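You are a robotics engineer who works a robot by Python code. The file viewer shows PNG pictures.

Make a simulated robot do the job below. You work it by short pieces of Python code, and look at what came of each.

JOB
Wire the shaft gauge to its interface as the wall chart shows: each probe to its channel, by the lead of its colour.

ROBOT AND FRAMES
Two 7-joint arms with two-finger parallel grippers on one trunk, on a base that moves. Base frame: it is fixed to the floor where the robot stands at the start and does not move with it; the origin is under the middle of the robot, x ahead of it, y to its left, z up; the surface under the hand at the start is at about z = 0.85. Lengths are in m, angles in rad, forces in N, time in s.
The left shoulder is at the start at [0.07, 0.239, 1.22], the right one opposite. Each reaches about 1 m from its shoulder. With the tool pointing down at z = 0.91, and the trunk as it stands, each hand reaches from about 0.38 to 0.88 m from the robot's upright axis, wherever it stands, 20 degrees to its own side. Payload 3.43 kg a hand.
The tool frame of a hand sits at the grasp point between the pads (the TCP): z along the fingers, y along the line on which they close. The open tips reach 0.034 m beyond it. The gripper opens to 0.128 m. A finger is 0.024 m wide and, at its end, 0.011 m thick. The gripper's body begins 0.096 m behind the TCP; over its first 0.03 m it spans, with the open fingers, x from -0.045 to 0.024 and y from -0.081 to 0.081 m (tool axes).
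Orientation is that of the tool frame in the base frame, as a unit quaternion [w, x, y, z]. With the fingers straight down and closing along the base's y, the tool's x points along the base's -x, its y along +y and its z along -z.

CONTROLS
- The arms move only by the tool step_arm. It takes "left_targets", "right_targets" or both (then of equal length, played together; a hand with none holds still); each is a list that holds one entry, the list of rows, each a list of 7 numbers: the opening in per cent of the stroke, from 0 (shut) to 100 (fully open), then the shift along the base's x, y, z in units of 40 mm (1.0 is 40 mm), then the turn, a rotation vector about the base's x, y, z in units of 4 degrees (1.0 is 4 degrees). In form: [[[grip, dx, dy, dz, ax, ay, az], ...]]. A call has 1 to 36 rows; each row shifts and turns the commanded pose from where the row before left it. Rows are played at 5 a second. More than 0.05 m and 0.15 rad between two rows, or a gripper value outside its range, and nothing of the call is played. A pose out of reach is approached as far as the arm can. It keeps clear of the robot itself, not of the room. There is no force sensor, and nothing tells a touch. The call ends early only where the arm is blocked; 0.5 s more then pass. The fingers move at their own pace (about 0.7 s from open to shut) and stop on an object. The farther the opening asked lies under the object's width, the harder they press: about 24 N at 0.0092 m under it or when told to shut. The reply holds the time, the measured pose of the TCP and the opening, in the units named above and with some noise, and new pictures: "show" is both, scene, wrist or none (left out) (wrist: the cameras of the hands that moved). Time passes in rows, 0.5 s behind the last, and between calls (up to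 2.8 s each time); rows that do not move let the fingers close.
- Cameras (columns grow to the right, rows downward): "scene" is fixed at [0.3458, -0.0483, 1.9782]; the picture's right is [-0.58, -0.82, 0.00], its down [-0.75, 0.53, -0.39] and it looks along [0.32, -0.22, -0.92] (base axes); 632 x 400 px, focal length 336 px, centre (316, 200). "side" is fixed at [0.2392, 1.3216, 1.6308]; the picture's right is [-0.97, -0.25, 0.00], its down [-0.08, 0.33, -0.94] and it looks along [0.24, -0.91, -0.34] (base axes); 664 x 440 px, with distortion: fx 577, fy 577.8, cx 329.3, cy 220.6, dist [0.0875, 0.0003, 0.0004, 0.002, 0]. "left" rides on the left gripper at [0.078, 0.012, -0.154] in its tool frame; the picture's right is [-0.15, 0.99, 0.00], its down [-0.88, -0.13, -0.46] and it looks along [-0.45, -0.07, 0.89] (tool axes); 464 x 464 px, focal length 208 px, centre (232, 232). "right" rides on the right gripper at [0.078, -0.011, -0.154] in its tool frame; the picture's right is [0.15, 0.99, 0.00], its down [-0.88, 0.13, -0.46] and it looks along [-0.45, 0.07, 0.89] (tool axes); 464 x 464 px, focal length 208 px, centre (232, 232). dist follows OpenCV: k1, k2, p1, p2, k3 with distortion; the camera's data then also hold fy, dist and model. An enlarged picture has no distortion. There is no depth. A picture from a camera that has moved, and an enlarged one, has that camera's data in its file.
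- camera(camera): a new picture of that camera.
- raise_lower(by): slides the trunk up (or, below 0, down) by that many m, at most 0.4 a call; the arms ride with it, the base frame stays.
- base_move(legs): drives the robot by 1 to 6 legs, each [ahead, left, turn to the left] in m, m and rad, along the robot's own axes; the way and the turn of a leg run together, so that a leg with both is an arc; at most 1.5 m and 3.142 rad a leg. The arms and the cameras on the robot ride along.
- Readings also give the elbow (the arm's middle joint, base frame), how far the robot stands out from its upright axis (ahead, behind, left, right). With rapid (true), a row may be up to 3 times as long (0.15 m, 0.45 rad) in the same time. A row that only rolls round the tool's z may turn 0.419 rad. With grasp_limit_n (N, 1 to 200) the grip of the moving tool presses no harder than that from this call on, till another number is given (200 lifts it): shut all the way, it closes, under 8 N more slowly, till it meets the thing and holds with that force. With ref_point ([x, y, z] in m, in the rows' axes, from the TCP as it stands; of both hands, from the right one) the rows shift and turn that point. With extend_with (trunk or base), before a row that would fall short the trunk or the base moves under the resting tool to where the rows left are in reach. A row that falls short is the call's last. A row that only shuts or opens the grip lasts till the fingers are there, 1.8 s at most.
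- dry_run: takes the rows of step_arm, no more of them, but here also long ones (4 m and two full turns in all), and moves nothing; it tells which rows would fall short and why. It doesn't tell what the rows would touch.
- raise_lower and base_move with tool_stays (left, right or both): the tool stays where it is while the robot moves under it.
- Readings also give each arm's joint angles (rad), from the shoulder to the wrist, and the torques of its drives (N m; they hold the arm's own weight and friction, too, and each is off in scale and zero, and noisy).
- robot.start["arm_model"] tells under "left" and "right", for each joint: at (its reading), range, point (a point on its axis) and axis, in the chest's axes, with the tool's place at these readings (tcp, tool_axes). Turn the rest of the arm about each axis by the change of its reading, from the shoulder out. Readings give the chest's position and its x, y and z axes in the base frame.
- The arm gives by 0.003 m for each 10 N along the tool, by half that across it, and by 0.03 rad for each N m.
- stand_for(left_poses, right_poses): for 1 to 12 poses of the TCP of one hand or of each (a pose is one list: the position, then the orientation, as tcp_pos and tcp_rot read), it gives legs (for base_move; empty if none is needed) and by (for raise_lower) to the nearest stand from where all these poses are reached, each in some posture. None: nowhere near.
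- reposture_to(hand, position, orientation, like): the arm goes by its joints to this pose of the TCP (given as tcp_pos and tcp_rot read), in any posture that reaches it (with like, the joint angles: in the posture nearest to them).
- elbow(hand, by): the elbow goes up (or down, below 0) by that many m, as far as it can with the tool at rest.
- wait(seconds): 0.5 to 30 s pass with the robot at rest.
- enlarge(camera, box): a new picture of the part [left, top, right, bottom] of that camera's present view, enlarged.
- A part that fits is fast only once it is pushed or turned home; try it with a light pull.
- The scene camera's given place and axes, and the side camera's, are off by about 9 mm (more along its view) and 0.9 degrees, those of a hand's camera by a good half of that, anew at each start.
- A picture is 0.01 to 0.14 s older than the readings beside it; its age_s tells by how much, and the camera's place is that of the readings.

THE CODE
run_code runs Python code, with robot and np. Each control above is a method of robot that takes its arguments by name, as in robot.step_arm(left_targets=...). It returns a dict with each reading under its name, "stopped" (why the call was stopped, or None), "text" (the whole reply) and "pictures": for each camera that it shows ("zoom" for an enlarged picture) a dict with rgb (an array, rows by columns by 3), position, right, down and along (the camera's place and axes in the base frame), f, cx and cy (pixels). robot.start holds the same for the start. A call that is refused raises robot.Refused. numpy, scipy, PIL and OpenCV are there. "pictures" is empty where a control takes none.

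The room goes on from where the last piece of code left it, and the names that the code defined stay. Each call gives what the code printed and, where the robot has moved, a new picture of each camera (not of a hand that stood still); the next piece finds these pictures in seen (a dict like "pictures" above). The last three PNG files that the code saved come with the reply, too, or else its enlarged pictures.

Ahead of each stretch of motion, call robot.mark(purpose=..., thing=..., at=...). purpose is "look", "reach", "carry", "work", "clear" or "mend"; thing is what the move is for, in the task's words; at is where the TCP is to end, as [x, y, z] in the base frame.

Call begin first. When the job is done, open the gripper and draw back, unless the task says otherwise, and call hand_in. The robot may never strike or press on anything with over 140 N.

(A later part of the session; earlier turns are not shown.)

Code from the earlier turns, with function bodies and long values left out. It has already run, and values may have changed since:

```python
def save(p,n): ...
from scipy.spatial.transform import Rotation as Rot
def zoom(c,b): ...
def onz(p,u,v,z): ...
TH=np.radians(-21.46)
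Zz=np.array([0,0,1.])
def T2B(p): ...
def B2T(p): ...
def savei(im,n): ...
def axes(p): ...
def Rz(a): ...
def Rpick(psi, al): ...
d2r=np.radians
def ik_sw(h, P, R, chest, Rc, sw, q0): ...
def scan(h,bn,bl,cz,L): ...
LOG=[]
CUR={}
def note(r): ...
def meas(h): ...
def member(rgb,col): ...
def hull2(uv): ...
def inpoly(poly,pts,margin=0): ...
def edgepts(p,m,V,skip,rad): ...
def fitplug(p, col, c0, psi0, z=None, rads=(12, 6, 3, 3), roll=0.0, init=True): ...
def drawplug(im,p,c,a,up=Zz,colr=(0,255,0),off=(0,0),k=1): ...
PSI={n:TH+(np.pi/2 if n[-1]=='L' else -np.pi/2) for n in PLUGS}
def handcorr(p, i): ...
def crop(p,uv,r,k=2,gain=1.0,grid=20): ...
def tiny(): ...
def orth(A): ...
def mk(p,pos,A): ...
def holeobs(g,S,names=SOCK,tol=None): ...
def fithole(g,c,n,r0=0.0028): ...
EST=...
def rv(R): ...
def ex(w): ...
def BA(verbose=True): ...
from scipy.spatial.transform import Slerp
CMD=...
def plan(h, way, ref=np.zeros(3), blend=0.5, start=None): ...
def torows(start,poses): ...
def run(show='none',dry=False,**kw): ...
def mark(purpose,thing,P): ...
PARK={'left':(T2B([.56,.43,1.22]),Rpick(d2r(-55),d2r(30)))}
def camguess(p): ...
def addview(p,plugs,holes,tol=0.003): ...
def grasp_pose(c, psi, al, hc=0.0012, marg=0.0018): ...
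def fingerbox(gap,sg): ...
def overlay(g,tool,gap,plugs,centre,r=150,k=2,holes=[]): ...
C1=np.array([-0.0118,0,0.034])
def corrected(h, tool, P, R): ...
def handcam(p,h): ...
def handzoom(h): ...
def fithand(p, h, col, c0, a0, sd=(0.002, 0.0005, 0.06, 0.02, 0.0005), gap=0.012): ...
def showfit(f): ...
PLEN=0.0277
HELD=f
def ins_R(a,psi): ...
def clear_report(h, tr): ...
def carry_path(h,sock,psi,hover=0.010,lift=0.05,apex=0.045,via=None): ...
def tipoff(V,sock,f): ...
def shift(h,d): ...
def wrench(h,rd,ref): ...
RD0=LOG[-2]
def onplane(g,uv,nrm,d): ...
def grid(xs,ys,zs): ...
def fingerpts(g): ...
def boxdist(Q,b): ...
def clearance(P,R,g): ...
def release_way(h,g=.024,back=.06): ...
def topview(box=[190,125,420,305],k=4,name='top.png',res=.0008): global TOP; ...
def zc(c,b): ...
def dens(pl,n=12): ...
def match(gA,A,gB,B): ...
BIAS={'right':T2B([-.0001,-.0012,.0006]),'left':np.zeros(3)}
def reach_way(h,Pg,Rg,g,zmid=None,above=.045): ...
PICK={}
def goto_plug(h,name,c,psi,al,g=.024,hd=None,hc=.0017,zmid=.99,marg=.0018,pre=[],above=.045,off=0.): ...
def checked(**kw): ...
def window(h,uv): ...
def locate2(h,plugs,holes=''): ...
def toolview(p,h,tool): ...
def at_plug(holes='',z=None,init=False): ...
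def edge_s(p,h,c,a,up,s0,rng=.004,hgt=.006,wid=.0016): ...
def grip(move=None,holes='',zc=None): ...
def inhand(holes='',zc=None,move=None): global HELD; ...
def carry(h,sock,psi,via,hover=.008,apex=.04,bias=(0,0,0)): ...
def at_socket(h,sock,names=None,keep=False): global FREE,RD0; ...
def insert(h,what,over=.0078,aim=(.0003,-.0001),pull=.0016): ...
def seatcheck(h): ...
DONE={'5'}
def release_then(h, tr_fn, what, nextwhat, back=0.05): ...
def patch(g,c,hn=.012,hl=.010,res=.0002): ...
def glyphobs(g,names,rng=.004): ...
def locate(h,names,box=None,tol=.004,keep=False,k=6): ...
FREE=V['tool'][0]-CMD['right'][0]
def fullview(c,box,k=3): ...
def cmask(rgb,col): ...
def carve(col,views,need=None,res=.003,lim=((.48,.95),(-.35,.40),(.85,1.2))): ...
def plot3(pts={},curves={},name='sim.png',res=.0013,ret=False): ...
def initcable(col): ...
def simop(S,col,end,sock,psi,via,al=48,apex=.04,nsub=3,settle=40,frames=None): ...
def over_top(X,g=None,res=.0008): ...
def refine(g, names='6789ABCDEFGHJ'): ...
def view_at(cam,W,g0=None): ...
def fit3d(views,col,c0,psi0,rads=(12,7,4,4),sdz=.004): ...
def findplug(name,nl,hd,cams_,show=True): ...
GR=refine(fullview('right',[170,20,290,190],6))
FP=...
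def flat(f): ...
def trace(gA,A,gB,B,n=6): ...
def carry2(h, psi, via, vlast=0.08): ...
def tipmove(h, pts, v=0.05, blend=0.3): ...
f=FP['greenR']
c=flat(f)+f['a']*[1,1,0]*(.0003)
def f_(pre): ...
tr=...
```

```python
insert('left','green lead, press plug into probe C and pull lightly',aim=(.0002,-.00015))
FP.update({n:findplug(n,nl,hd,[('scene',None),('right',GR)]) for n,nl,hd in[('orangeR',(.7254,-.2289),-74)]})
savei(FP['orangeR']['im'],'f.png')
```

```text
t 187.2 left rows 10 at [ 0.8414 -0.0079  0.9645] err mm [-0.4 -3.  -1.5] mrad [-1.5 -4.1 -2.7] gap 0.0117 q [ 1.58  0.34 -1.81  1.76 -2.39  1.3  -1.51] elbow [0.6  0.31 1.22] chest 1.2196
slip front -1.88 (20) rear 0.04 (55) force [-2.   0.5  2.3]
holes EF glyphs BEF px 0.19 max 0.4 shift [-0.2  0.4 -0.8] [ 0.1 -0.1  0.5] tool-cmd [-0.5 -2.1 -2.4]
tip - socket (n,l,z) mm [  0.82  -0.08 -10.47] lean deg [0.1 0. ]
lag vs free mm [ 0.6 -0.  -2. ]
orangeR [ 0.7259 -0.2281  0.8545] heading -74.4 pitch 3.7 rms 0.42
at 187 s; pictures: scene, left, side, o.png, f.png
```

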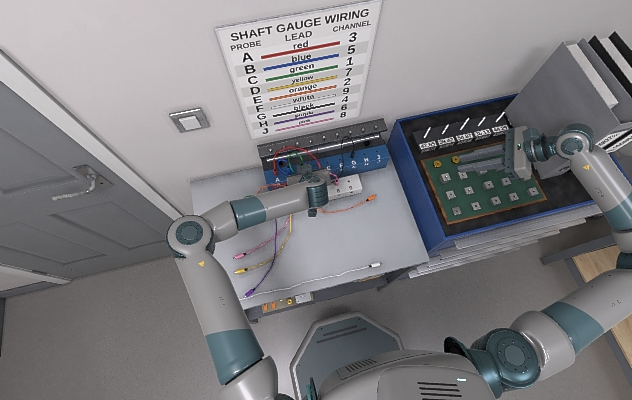

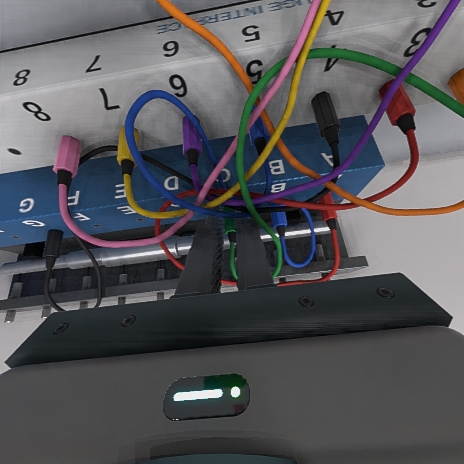

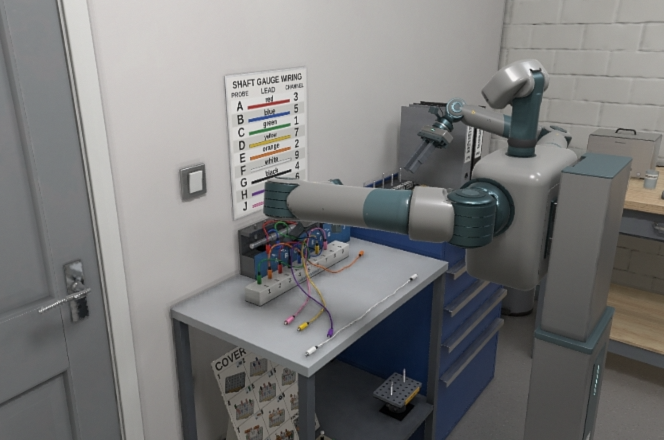

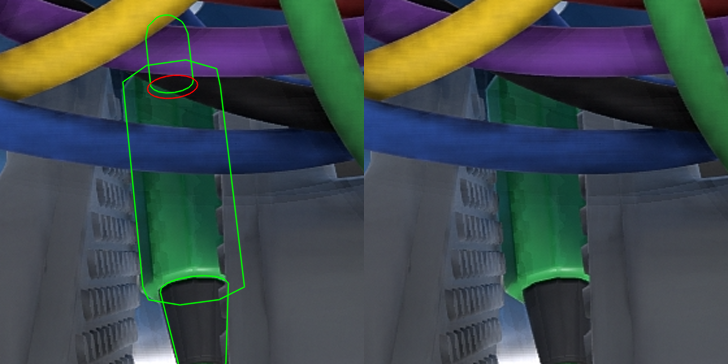

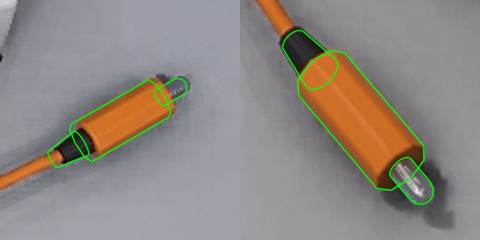

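```python
DONE.add('C')
f=FP['orangeR']; c=flat(f)+f['a']*[1,1,0]*(.0008)
def f_(pre):
    tr,Pg=goto_plug('left','orangeR',c,f['psi'],d2r(49),g=.0208,hc=.0012,marg=.0021,pre=pre,zmid=1.04,above=.065)
    print([int(min([min(v) for v in clearance(p,R,g).values()]+[99])) for p,R,g in tr]); return tr,Pg
r=release_then('left',f_,'green lead','orange lead, right plug',back=.075)
at_plug('9HJ'); save(zoom('right',[150,0,280,130]),'r.png')
```

```text
clearance {'white': (np.float64(9.0), 17)}
[3, 3, 10, 26, 99, 99, 99, 99, 99, 99, 99, 99, 99, 99, 99, 99, 99, 99, 99, 99, 38, 27, 20, 15, 11, 9, 9]
t 193.2 left rows 27 at [ 0.7197 -0.2103  0.8823] err mm [-0.2 -3.   1.1] mrad [ 8.9  5.7 -5.2] gap 0.0206 q [ 0.99  0.24 -1.24  1.65 -2.09  0.91 -0.05] elbow [0.54 0.27 1.  ] chest 1.2201
marks ['H', 'J'] res 0.5 shift [ 0.4  1.6 -0. ] [-0.8  0.   0.9] tool-cmd [-0.2 -1.4  1.3]
plug vs plan [ 0.1 -0.7  0. ] 1.4 deg rms 0.48 127
to go [ 0.6  0.1 -0.5]
at 193 s; pictures: scene, left, side, o.png, r.png
```

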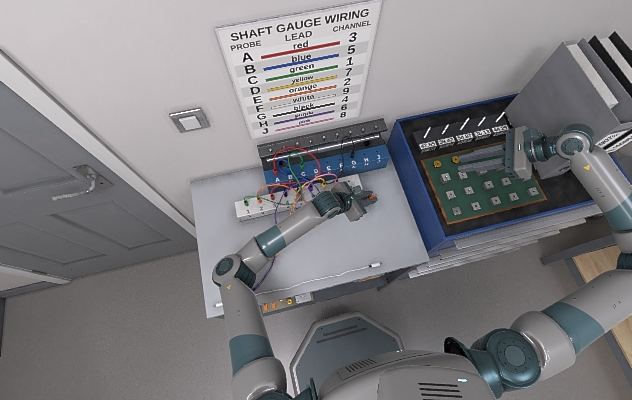

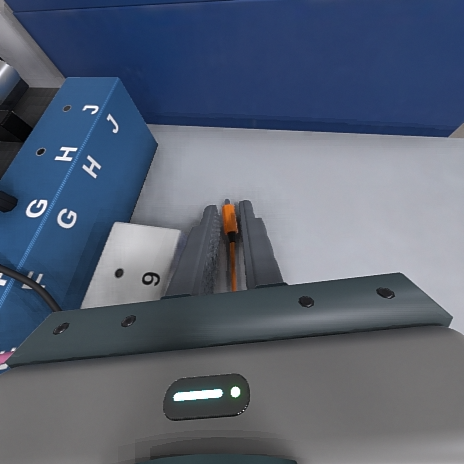

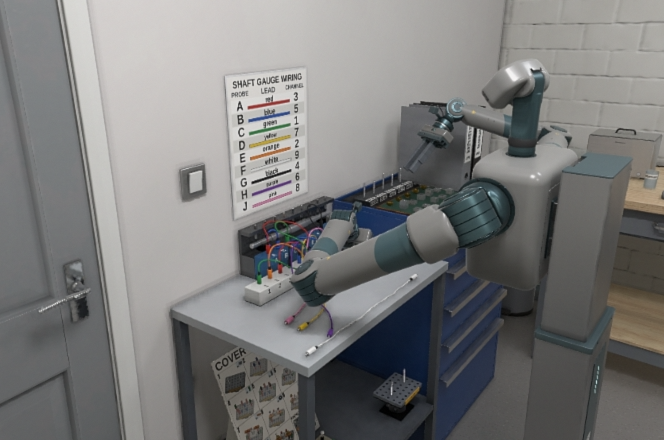

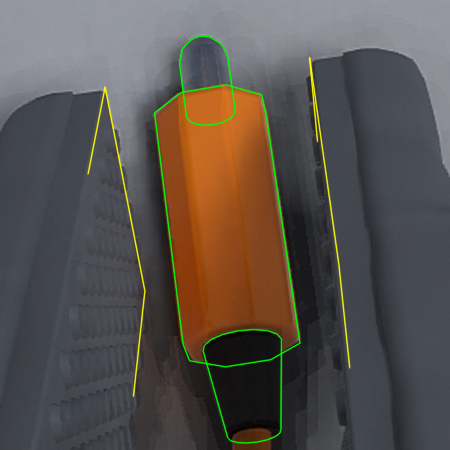

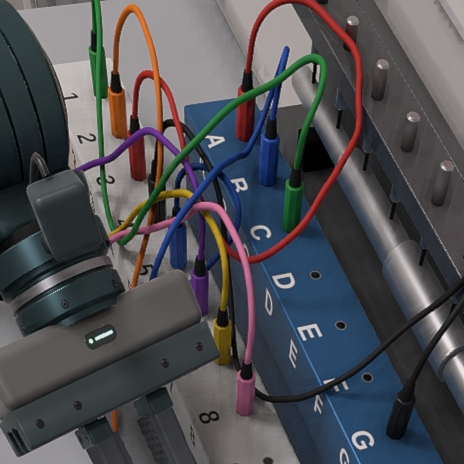

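```python
grip(move=T2B([.0003,0,-.0005]),holes='HJ')
tr=carry('left','E',0.,[(.722,-.225,.925,.1),(.74,-.18,1.0,.45),(.79,-.125,1.025,.78),(.855,-.10,1.01,.94)],apex=.045,bias=(.0009,.0018,0))
checked(left=tr); mark('carry','orange lead, plug to probe E',tr[-1][0]); r=run(left=tr)
V=at_socket('left','E'); save(zoom('right',[150,0,280,130]),'r.png')
```

```text
t 193.9 left rows 2 at [ 0.7197 -0.21    0.8821] err mm [-0.5 -2.8  1.4] mrad [ 8.9  5.7 -5.2] gap 0.012 q [ 0.99  0.24 -1.24  1.64 -2.09  0.91 -0.05] elbow [0.54 0.27 1.  ] chest 1.2201
marks ['H', 'J'] res 0.4 shift [ 0.4  1.6 -0.1] [-0.7  0.1  0.8] tool-cmd [-0.5 -1.2  1.5]
front -0.04 (29) rear -0.92 (29) len 28.58
in hand [-5.4  0.  33.9] pitch 48.5 C2 margin 2.5 axis over C1 4.9
min clearance {'white': array([14., 20.]), 'rail': array([ 30., 116.]), 'blue': array([ 19.9, 133. ])}
t 199.1 left rows 23 at [ 0.8414 -0.1001  0.9834] err mm [-0.3 -3.1  0.6] mrad [-2.3 -2.8  1.2] gap 0.012 q [ 1.62  0.13 -1.8   1.6  -2.27  1.33 -1.5 ] elbow [0.61 0.22 1.23] chest 1.2201
slip front -0.04 (19) rear -0.08 (63)
holes FHJ glyphs EFGH px 0.40 max 1.1 shift [-1.1  0.3 -0.9] [0.4 0.4 1.3] tool-cmd [-2.  -2.6 -0. ]
tip - socket (n,l,z) mm [-1.09 -0.79  7.98] lean deg [ 0.  -0.1]
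at 199 s; pictures: scene, left, side, o.png, r.png
```

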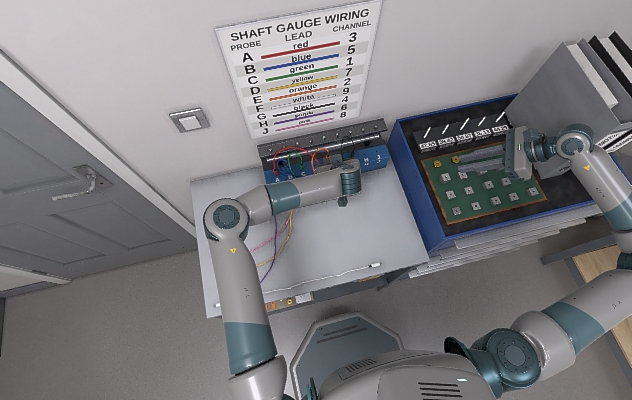

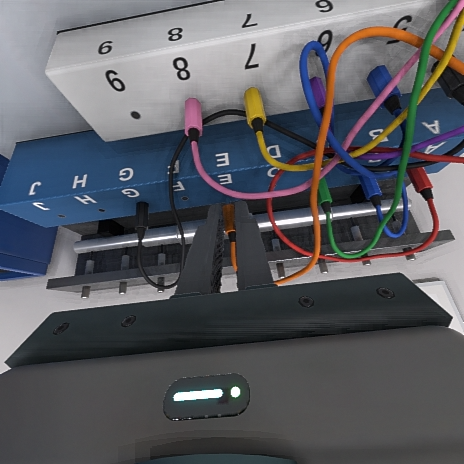

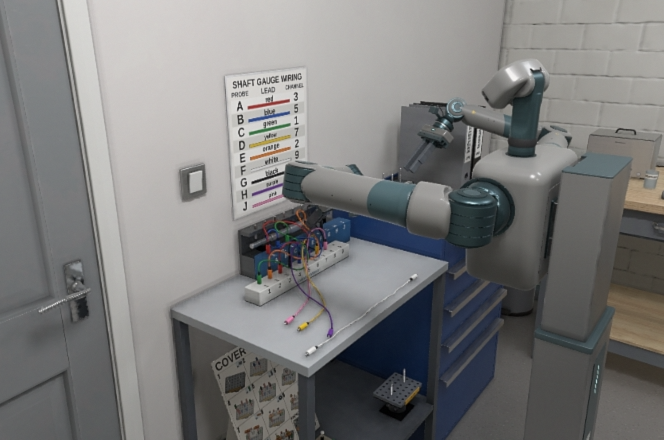

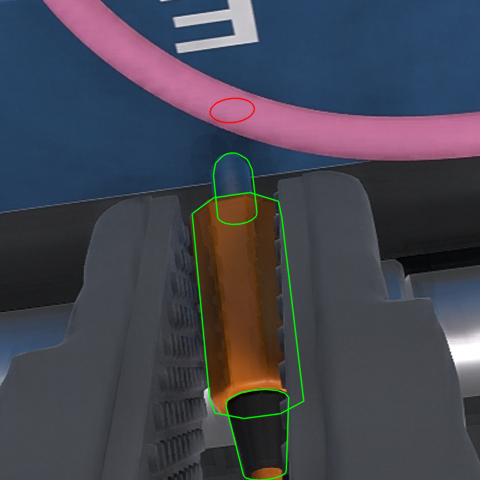

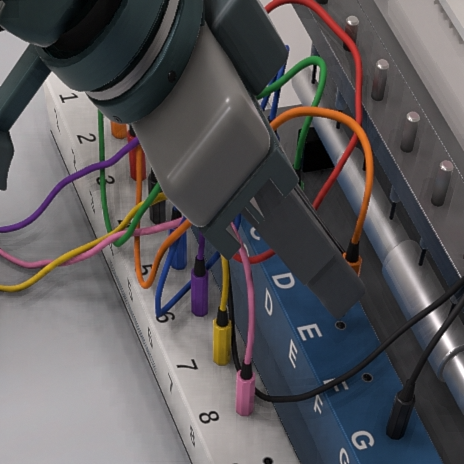

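```python
insert('left','orange lead, press plug into probe E and pull lightly',aim=(.0003,.0001))
```

```text
t 201.6 left rows 11 at [ 0.8421 -0.0999  0.9651] err mm [-0.9 -3.8 -1.2] mrad [-0.6 -1.7  2.2] gap 0.0121 q [ 1.6   0.13 -1.82  1.58 -2.3   1.31 -1.49] elbow [0.61 0.22 1.23] chest 1.2193
slip front -0.44 (13) rear -0.56 (64) force [0.  0.  2.1]
holes FHJ glyphs EFGH px 0.28 max 0.7 shift [-0.6  0.3 -0.6] [1.5 0.5 0.6] tool-cmd [-1.3 -2.8 -1.4]
tip - socket (n,l,z) mm [ 0.95  0.04 -9.87] lean deg [-0. -0.]
lag vs free mm [ 0.7 -0.1 -1.3]
at 202 s; pictures: scene, left, side, o.png
```

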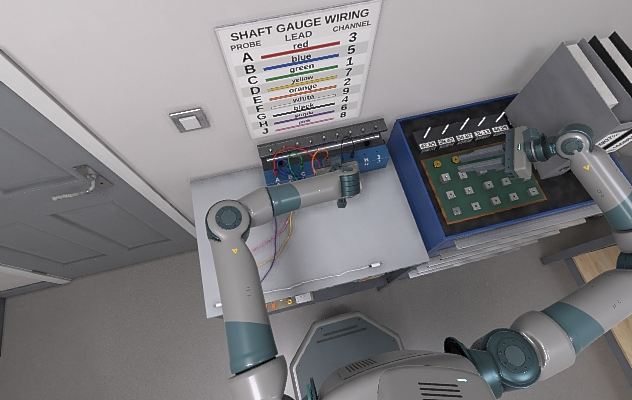

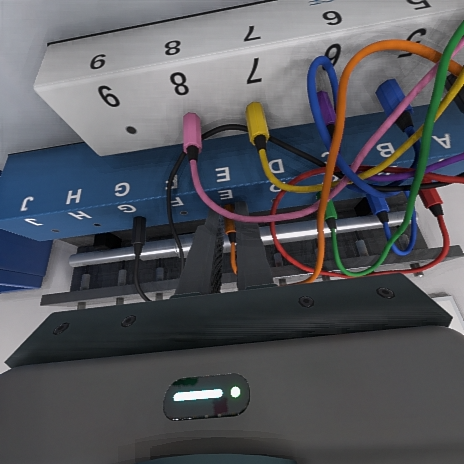

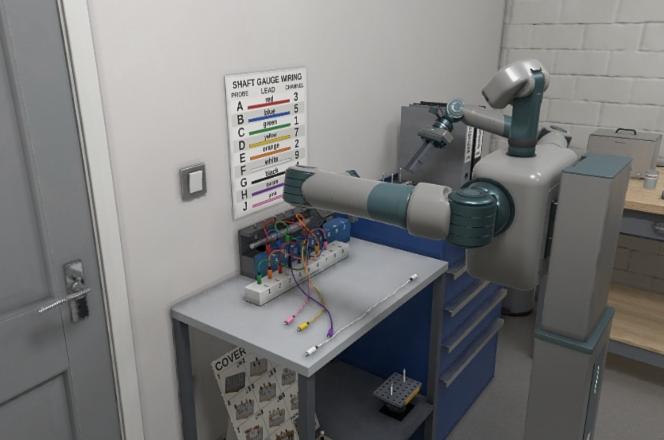

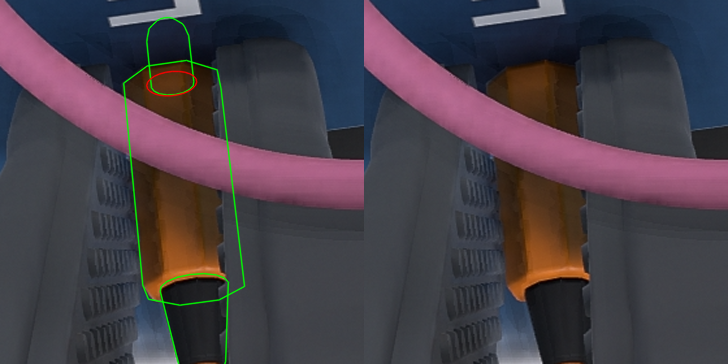

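```python
h='left'; P3=shift(h,[.0007+.0015,0,-.0016-.0095])
mark('work','orange lead, press plug home in probe E',P3)
r=run(left=plan(h,[dict(P=P3,v=.022),dict(P=P3,t=.2)],blend=.2)); seatcheck(h)
save(view_at('right',EST['S']['E'],GR),'r.png')
```

```text
t 202.7 left rows 5 at [ 0.8417 -0.1     0.9647] err mm [-3.5 -3.8  9.5] mrad [ -1.1 -12.8   3.3] gap 0.0115 q [ 1.59  0.12 -1.82  1.58 -2.32  1.31 -1.48] elbow [0.61 0.22 1.22] chest 1.221
slip front -0.40 (12) rear -0.60 (60) force [  7.3  -1.5 -17.5]
holes FHJ glyphs EFGH px 0.25 max 0.5 shift [-0.6  0.4 -0. ] [0.  0.3 1. ] tool-cmd [-4.  -2.8  9.4]
tip - socket (n,l,z) mm [ 1.09 -0.03 -9.9 ] lean deg [ 0.7 -0.1]
lag vs free mm [-1.9 -0.2  9.4]
at 203 s; pictures: scene, side, o.png, r.png
```

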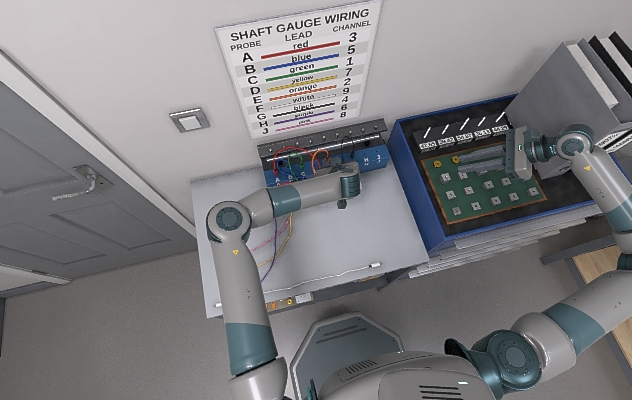

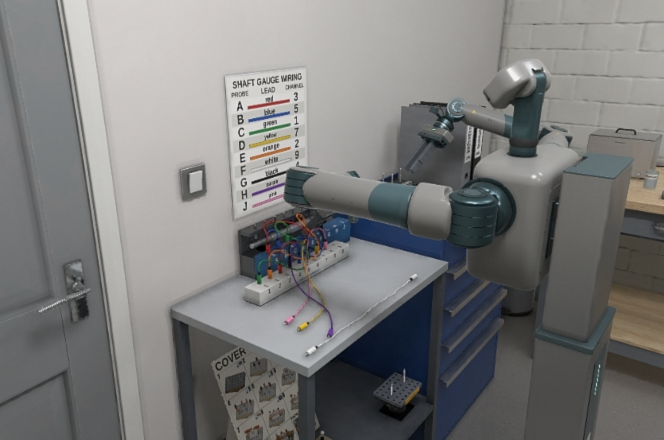

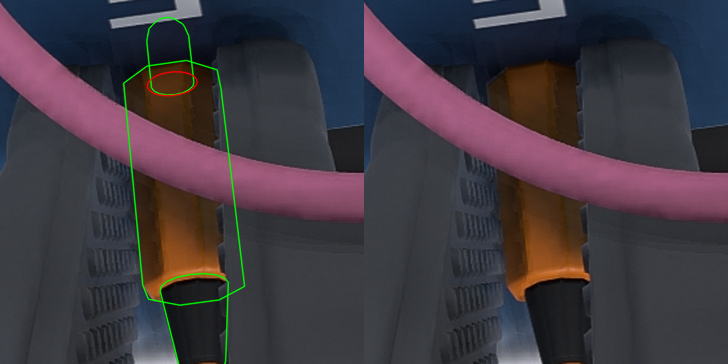

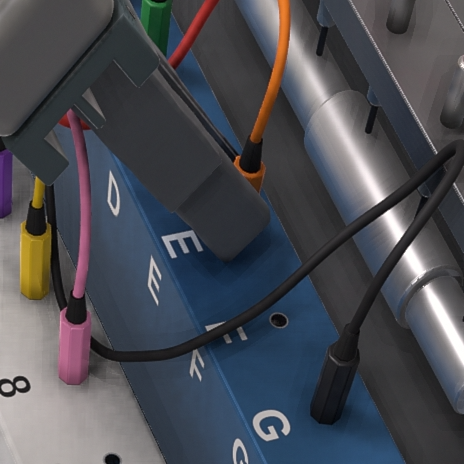

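```python
DONE.add('E'); h='left'; P,R,_=CMD[h]; CMD[h][2]=0.
P0_=P+T2B([-.0019,0,.0094])
tr=plan(h,[dict(P=P0_,v=.035),dict(P=P0_,g=.012,t=.05),dict(P=P0_,g=.024,t=.35),dict(P=P0_-R[:,2]*.07,v=.15)],blend=.25)
mark('clear','orange lead, plug in probe E',tr[-1][0]); r=run(left=tr)
before={k:np.mean([l[k+'_tcp_pos'] for l in LOG[-(1 if k=='left' else 8):]],0) for k in('left','right')}
r=note(robot.raise_lower(by=0.08)); print(r['stopped'],r['chest position'])
for k in('left','right'):
    print(k,B2T(meas(k)[0]-before[k])*1e3); CMD[k][0]=CMD[k][0]+[0,0,.08]
topview(res=.0009); save(zoom('right',[100,0,260,160]),'r.png')
```

```text
t 204.9 left rows 7 at [ 0.7961 -0.0972  1.0185] err mm [-0.8 -1.   1.5] mrad [ 0.3 -8.7 -2.5] gap 0.0238 q [ 1.68  0.15 -1.77  1.76 -2.24  1.43 -1.42] elbow [0.6  0.24 1.26] chest 1.2191
None [0.0928, -0.0817, 1.298]
left [-0.156  -1.2433 78.9   ]
right [-0.9838 -0.7091 79.7   ]
at 207 s; pictures: scene, right, left, side, top.png, r.png
```

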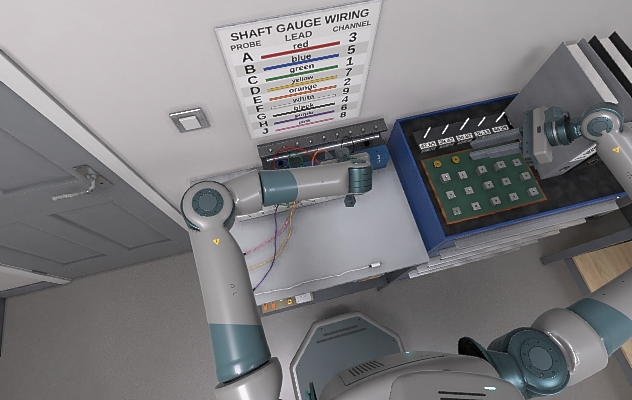

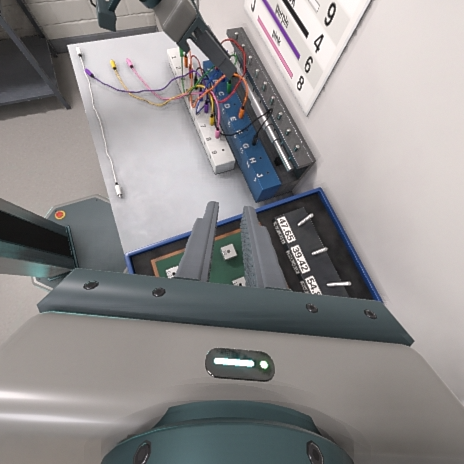

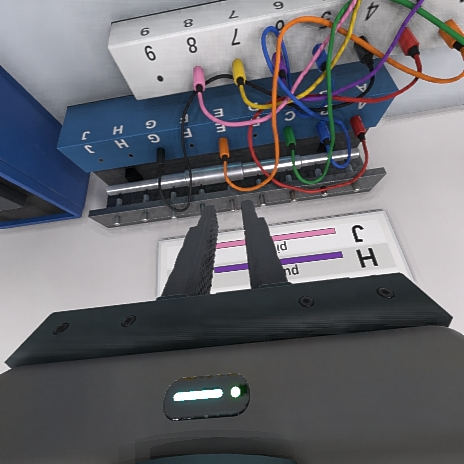

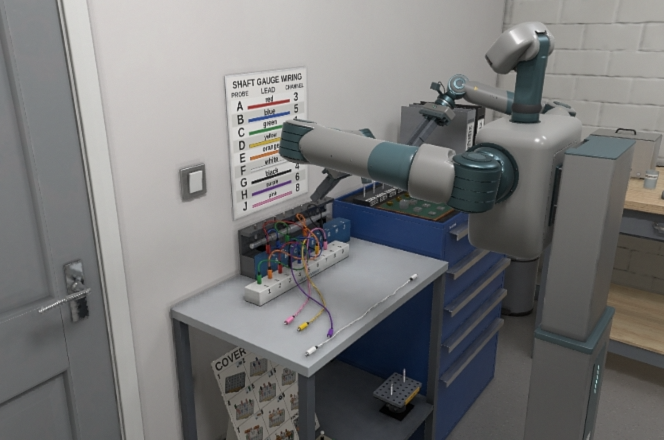

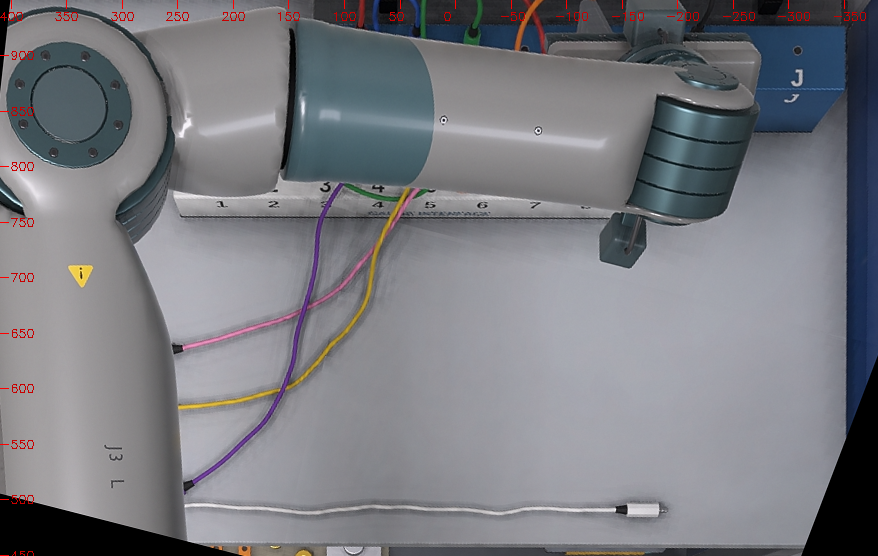

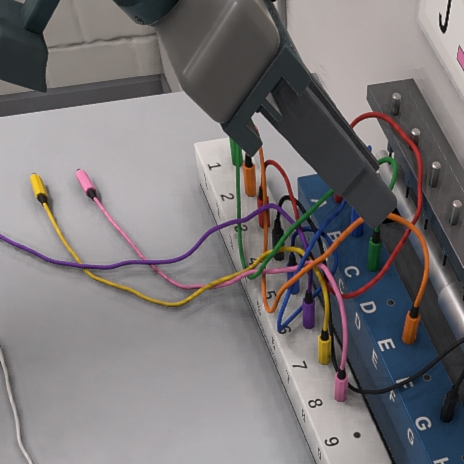

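```python
STILL=set(); BIAS['left']=T2B([.0005,-.0012,0])
tr,Pg=goto_plug('left','whiteR',EST['P']['whiteR'],PSI['whiteR'],d2r(46),g=.024,hc=.0018,marg=.0023,zmid=1.03)
chest=np.array(CUR['chest position'])
print(B2T(ik_sw('left',Pg,tr[-1][1],chest,Rz(TH),d2r(52),[1.3,.4,-1.5,1.6,-2.1,1.1,-1.3])[3]))
checked(left=tr); mark('reach','white lead, right plug',Pg); r=run(left=tr)
at_plug()
```

```text
clearance {}
[0.4194 0.3442 0.971 ]
t 211.1 left rows 20 at [ 0.4891 -0.1467  0.8853] err mm [-1.6 -1.1  1.8] mrad [ 5.9 -0.8  2.5] gap 0.0238 q [ 0.73  0.44 -1.38  2.14 -2.29  0.98 -0.05] elbow [0.45 0.36 1.01] chest 1.2979
marks [] res - shift [0. 0. 0.] [0. 0. 0.] tool-cmd [-1.9 -1.6  1.8]
plug vs plan [-1.2 -1.2  0. ] 0.2 deg rms 1.10 128
to go [ 1.2 -0.7 -2.4]
at 211 s; pictures: scene, left, side, o.png
```

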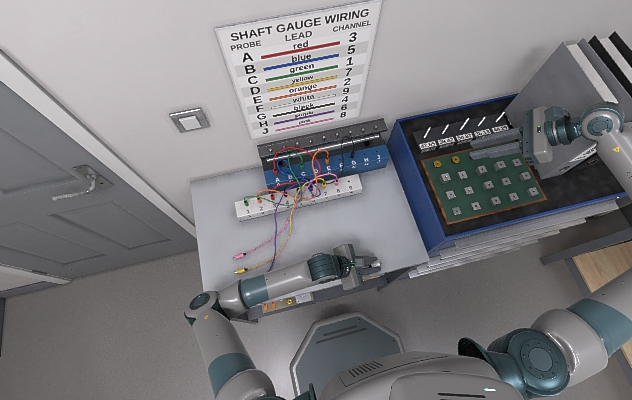

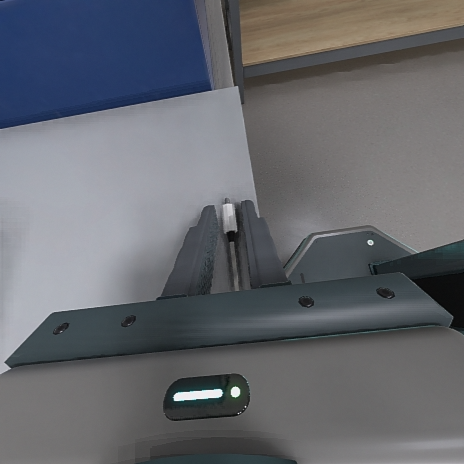

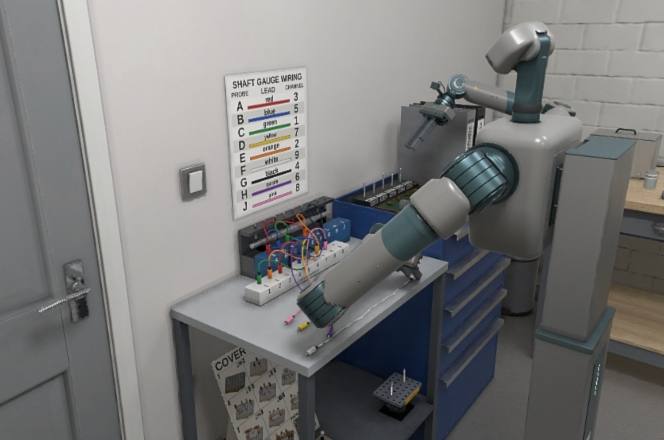

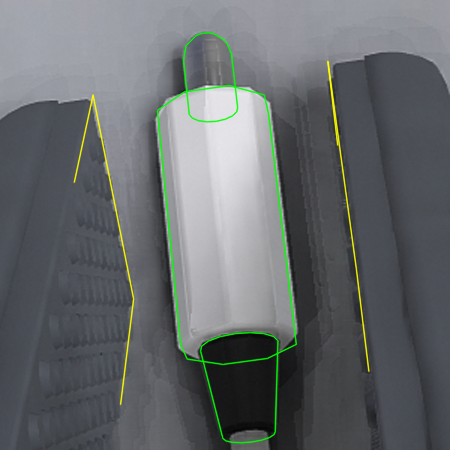

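```python
PICK['name']='whiteR'
def inhand(holes='',zc=None,move=None):
    global HELD
    h=PICK['h']; t1=PICK['tool']; t2=locate2(h,[n for n in STILL if n[:5] not in('white','black')],holes)
    pt=(t1[0]+(0 if move is None else move)+t2[0])/2; Rt=t2[1]
    up=Rt.T@Zz; up[1]=0; up/=np.linalg.norm(up); a=np.cross([0,1.,0],up); a*=np.sign(a[2])
    c=Rt.T@(PICK['fit']['c']-pt); c[1]=0
    p=handzoom(h); s1,g1=edge_s(p,h,c,a,up,PLEN/2); s2,g2=edge_s(p,h,c,a,up,-PLEN/2,.003)
    print('front %.2f (%.0f) rear %.2f (%.0f) len %.2f'%((s1-PLEN/2)*1e3,g1,(s2+PLEN/2)*1e3,g2,(s1-s2)*1e3))
    c=c+a*(s1-PLEN/2)
    HELD=dict(c=c,a=a,up=up,pic=p,h=h,name=PICK['name'])
    print('in hand',np.round(c*1e3,1),'pitch %.1f'%np.degrees(np.arctan2(a[2],a[0])),'C2 margin %.1f'%((PLEN/2-(np.array([.0117,0,.034])-c)@a)*1e3),'axis over C1 %.1f'%((c-C1)@up*1e3))
    savei(overlay(handcam(p,h),(np.zeros(3),np.eye(3)),.0127,[(c,a,up)],c,140,1.5),'o.png')
grip(move=T2B([.001,-.0005,-.002]))
```

```text
t 211.7 left rows 2 at [ 0.4901 -0.1471  0.8834] err mm [-1.6 -1.   1.9] mrad [6.9 0.7 1.8] gap 0.0118 q [ 0.73  0.44 -1.38  2.14 -2.29  0.98 -0.05] elbow [0.45 0.35 1.01] chest 1.298
marks [] res - shift [0. 0. 0.] [0. 0. 0.] tool-cmd [-2.  -1.1  1.5]
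front -0.08 (51) rear -0.92 (48) len 28.54
in hand [-4.6  0.  34.7] pitch 45.7 C2 margin 3.0 axis over C1 4.7
at 212 s; pictures: scene, left, side, o.png
```

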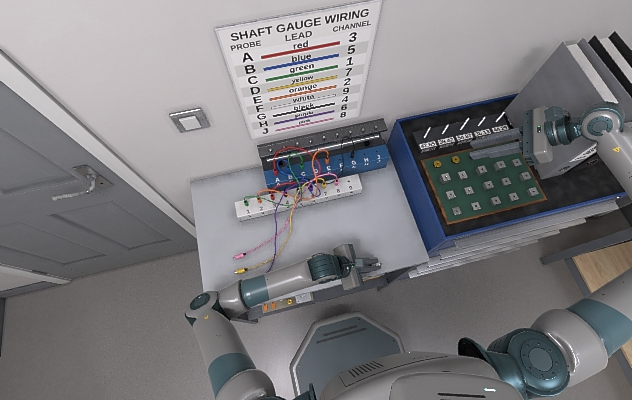

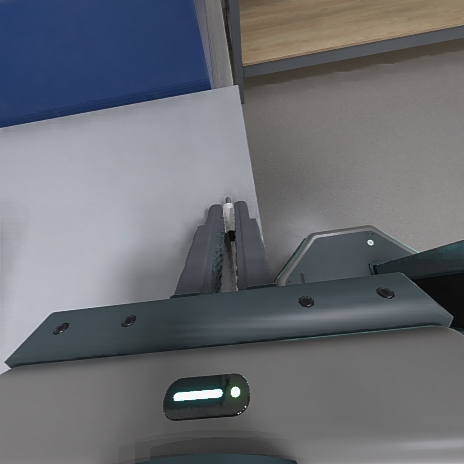

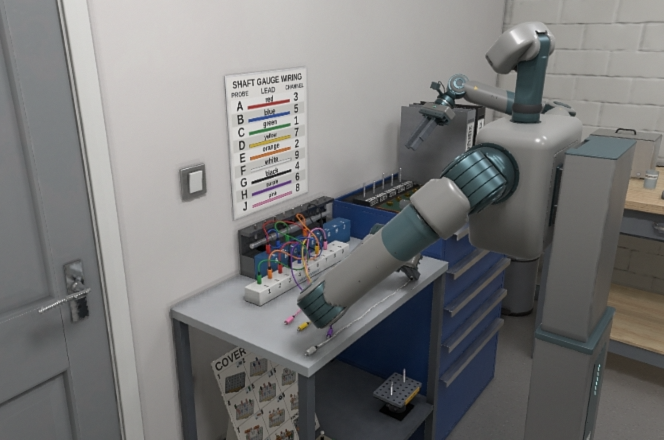

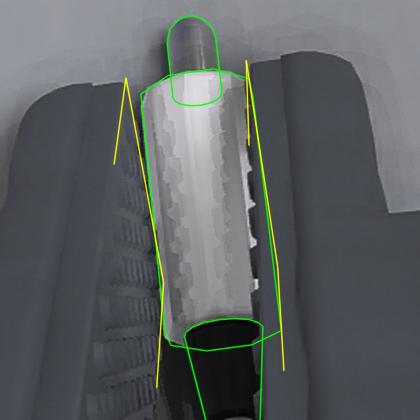

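```python
s9=B2T(EST['S']['9']); b=np.array([.0012,.002,-.001])
tr=carry2('left',0.,[(.503,-.30,.885,.06,.12),(.60,-.285,.93,.42,.14),(.73,-.19,.935,.88,.15),(*(s9+b+[-.004,0,.028]),.97,.12),(*(s9+b+[0,0,.008]),1.,.06)])
checked(left=tr); mark('carry','white lead, plug to channel 9',tr[-1][0]); r=run(left=tr)
V=at_socket('left','9')
```

```text
min clearance {'white': array([ 19.5, 127. ]), 'blue': array([ 35.9, 156. ])}
t 217.4 left rows 26 at [ 0.766  -0.1603  0.948 ] err mm [-0.7 -2.2  1.3] mrad [-0.5 -1.1  2.8] gap 0.0118 q [ 1.52 -0.05 -2.02  1.62 -2.44  1.35 -1.16] elbow [0.61 0.15 1.26] chest 1.2985
slip front 0.00 (15) rear -0.12 (85)
holes 9 glyphs 6789 px 0.11 max 0.2 shift [-1.   0.9  0.2] [-0.1  0.1  0.7] tool-cmd [-2.  -0.9  1.4]
tip - socket (n,l,z) mm [-0.78  1.12  8.38] lean deg [-0.  -0.1]
at 217 s; pictures: scene, left, side, o.png
```

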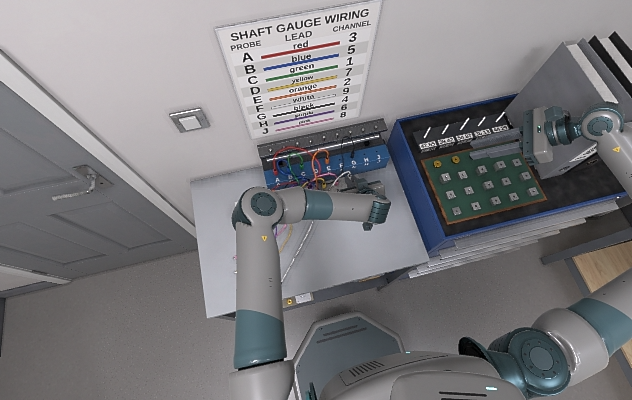

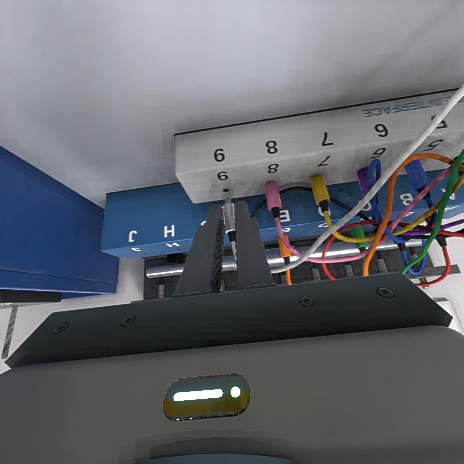

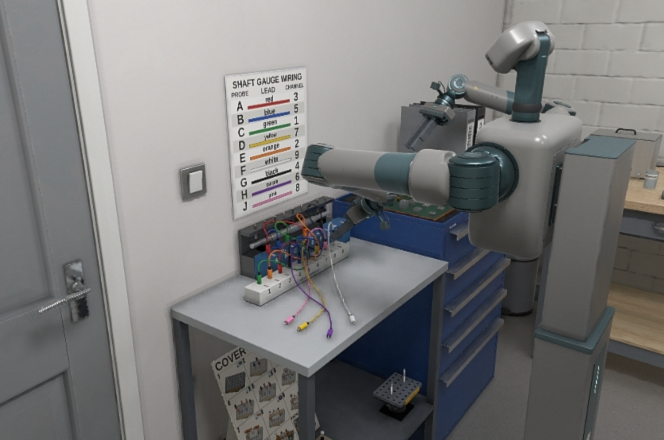

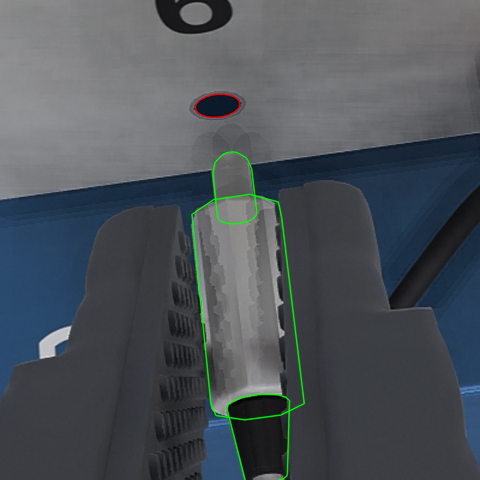

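```python
gs=zc('side',[290,270,390,345]); GR=refine(fullview('right',[180,60,290,205],6),'9HJFD'); gr=zc('right',[60,40,200,180]); gr=mk(gr,GR['position'],axes(GR))
savei(np.hstack([gs['rgb'][:440],gr['rgb'][:440]]),'o.png')
print(B2T(onz(camguess(dict(seen['side'],cam='side')),352,319,EST['zp'])))
```

```text
refine HJFD [ 0.2  0.2  0.2  0.2 -0.4  0.3]
[0.4982 0.1654 0.8556]
at 217 s; pictures: o.png
```

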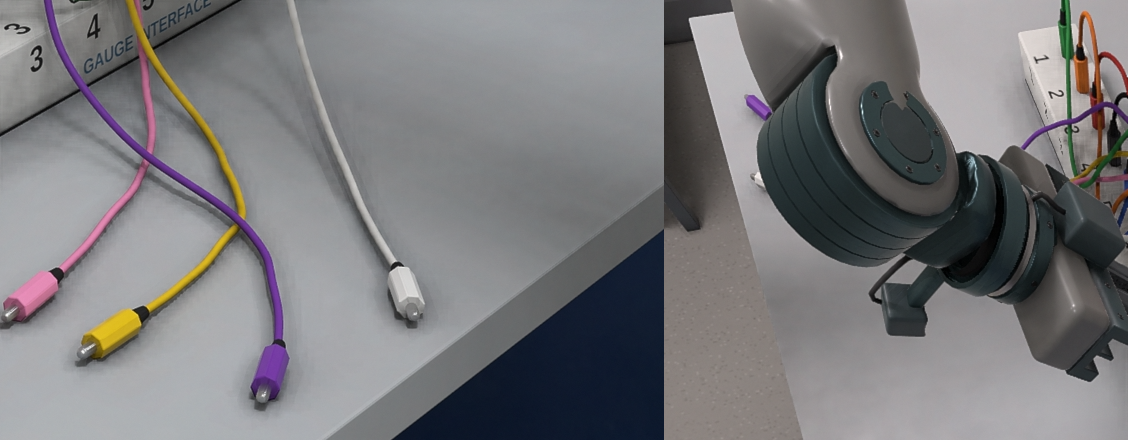

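```python
insert('left','white lead, press plug into channel 9 and pull lightly',aim=(.0001,0.))
```

```text
t 219.9 left rows 11 at [ 0.7663 -0.1609  0.9301] err mm [-1.3 -1.8  0.3] mrad [-0.4 -5.7  4.6] gap 0.0118 q [ 1.49 -0.07 -2.04  1.6  -2.47  1.34 -1.15] elbow [0.6  0.14 1.25] chest 1.2982
slip front -0.68 (10) rear -0.32 (90) force [ 0.5 -0.8 -2. ]
Traceback (most recent call last):
  File "code88", line 2, in <module>
    insert('left','white lead, press plug into channel 9 and pull lightly',aim=(.0001,0.))
    ~~~~~~^^^^^^^^^^^^^^^^^^^^^^^^^^^^^^^^^^^^^^^^^^^^^^^^^^^^^^^^^^^^^^^^^^^^^^^^^^^^^^^^
  File "code39", line 8, in insert
    r=run(**{h:tr}); seatcheck(h)
                     ~~~~~~~~~^^^
  File "code39", line 13, in seatcheck
    V=locate(h,[n for n in('123456789' if sock.isdigit() else 'ABCDEFGHJ') if n!=sock and n not in DONE])
  File "code48", line 28, in locate
    row='123456789' if list(names)[0].isdigit() else 'ABCDEFGHJ'; names=[n for n in names if n not in DONE]
                       ~~~~~~~~~~~^^^
IndexError: list index out of range
at 220 s; pictures: scene, left, side, 878_zoom.png
```

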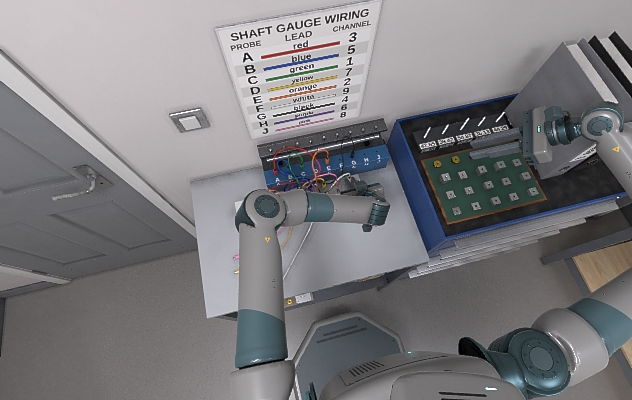

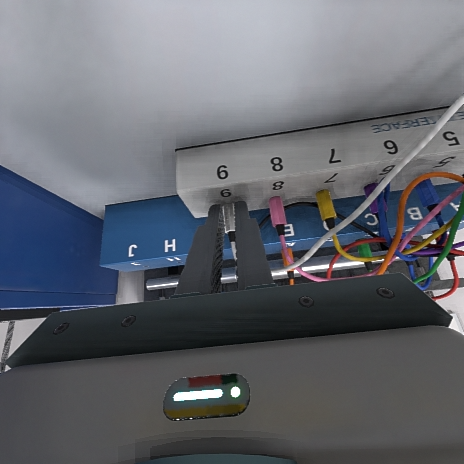

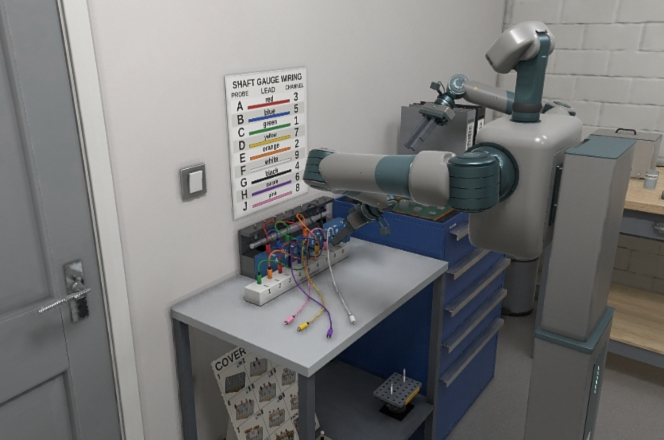

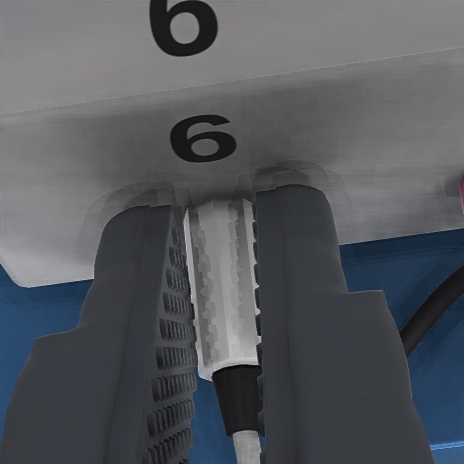

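```python
def seatcheck(h):
    sock=HELD['sock']; c,a,up=HELD['c'],HELD['a'],HELD['up']; p=handzoom(h)
    s1,g1=edge_s(p,h,c,a,up,PLEN/2,.003); s2,g2=edge_s(p,h,c,a,up,-PLEN/2,.003); r2,_=edge_s(HELD['pic'],h,c,a,up,-PLEN/2,.003); r1,_=edge_s(HELD['pic'],h,c,a,up,PLEN/2,.003)
    print('slip front %.2f (%.0f) rear %.2f (%.0f)'%((s1-r1)*1e3,g1,(s2-r2)*1e3,g2),'force',wrench(h,CUR,RD0))
    V=locate(h,[n for n in('123456789' if sock.isdigit() else 'ABCDEFGHJ') if n!=sock])
    tool=V['tool'] if V else locate2(h,[])
    V=V or dict(tool=tool); d=tipoff(V,sock,HELD); pt,Rt=tool
    print('lag vs free mm',np.round(B2T(pt-CMD[h][0]-FREE)*1e3,1))
    savei(np.hstack([overlay(toolview(p,h,tool),None,0,[(pt+Rt@c,Rt@a,Rt@up)],pt+Rt@c,140,1.3,holes=[EST['S'][sock]]),overlay(toolview(p,h,tool),None,0,[],pt+Rt@c,140,1.3)]),'o.png')
seatcheck('left')
```

```text
slip front -0.64 (10) rear -0.32 (83) force [ 0.5 -0.8 -2. ]
holes  glyphs 6789 px 0.28 max 0.4 shift [-0.8  0.6 -0.8] [0.4 0.1 0.4] tool-cmd [-2.5 -1.1  0.1]
tip - socket (n,l,z) mm [-0.28 -0.14 -9.72] lean deg [ 0.1 -0. ]
lag vs free mm [-0.5 -0.2 -1.3]
at 220 s; pictures: o.png
```

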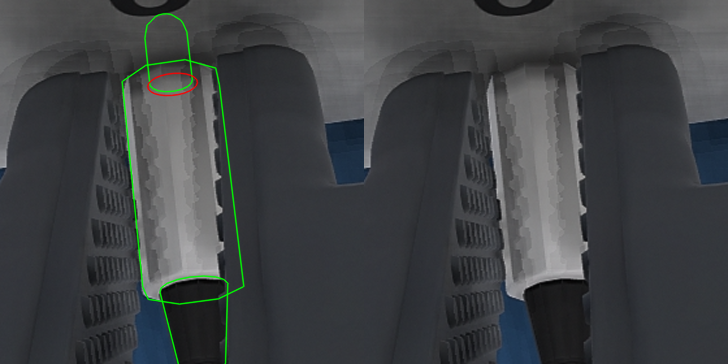

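```python
DONE.add('9'); h='left'; CMD[h][2]=.012
PARK['left']=(T2B([.70,.43,1.19]),Rpick(d2r(-62),d2r(44)))
way=release_way(h,back=.07); sl=Slerp([0,1],Rot.from_matrix([CMD[h][1],PARK[h][1]]))
way+=[dict(P=T2B([.69,-.12,1.11]),R=sl(.15).as_matrix(),v=.22),dict(P=T2B([.68,.14,1.17]),R=sl(.6).as_matrix(),v=.22),dict(P=PARK[h][0],R=PARK[h][1],v=.22)]
tr=plan(h,way); checked(left=tr); mark('clear','white lead, left hand out of the way',PARK[h][0]); r=run(left=tr)
topview(res=.0009); gs=zc('scene',[265,135,375,215]); gr=zc('right',[175,35,275,135]); gr=mk(gr,GR['position'],axes(GR)); save(gs,'s.png'); save(gr,'r.png')
```

```text
t 226.6 left rows 25 at [0.699  0.4278 1.1908] err mm [-1.  -2.2  0.8] mrad [2.7 5.7 1.7] gap 0.0242 q [ 1.37  1.38 -1.16  1.62 -1.02  1.27 -0.87] elbow [0.29 0.62 1.29] chest 1.3002
at 227 s; pictures: scene, left, side, top.png, s.png, r.png
```

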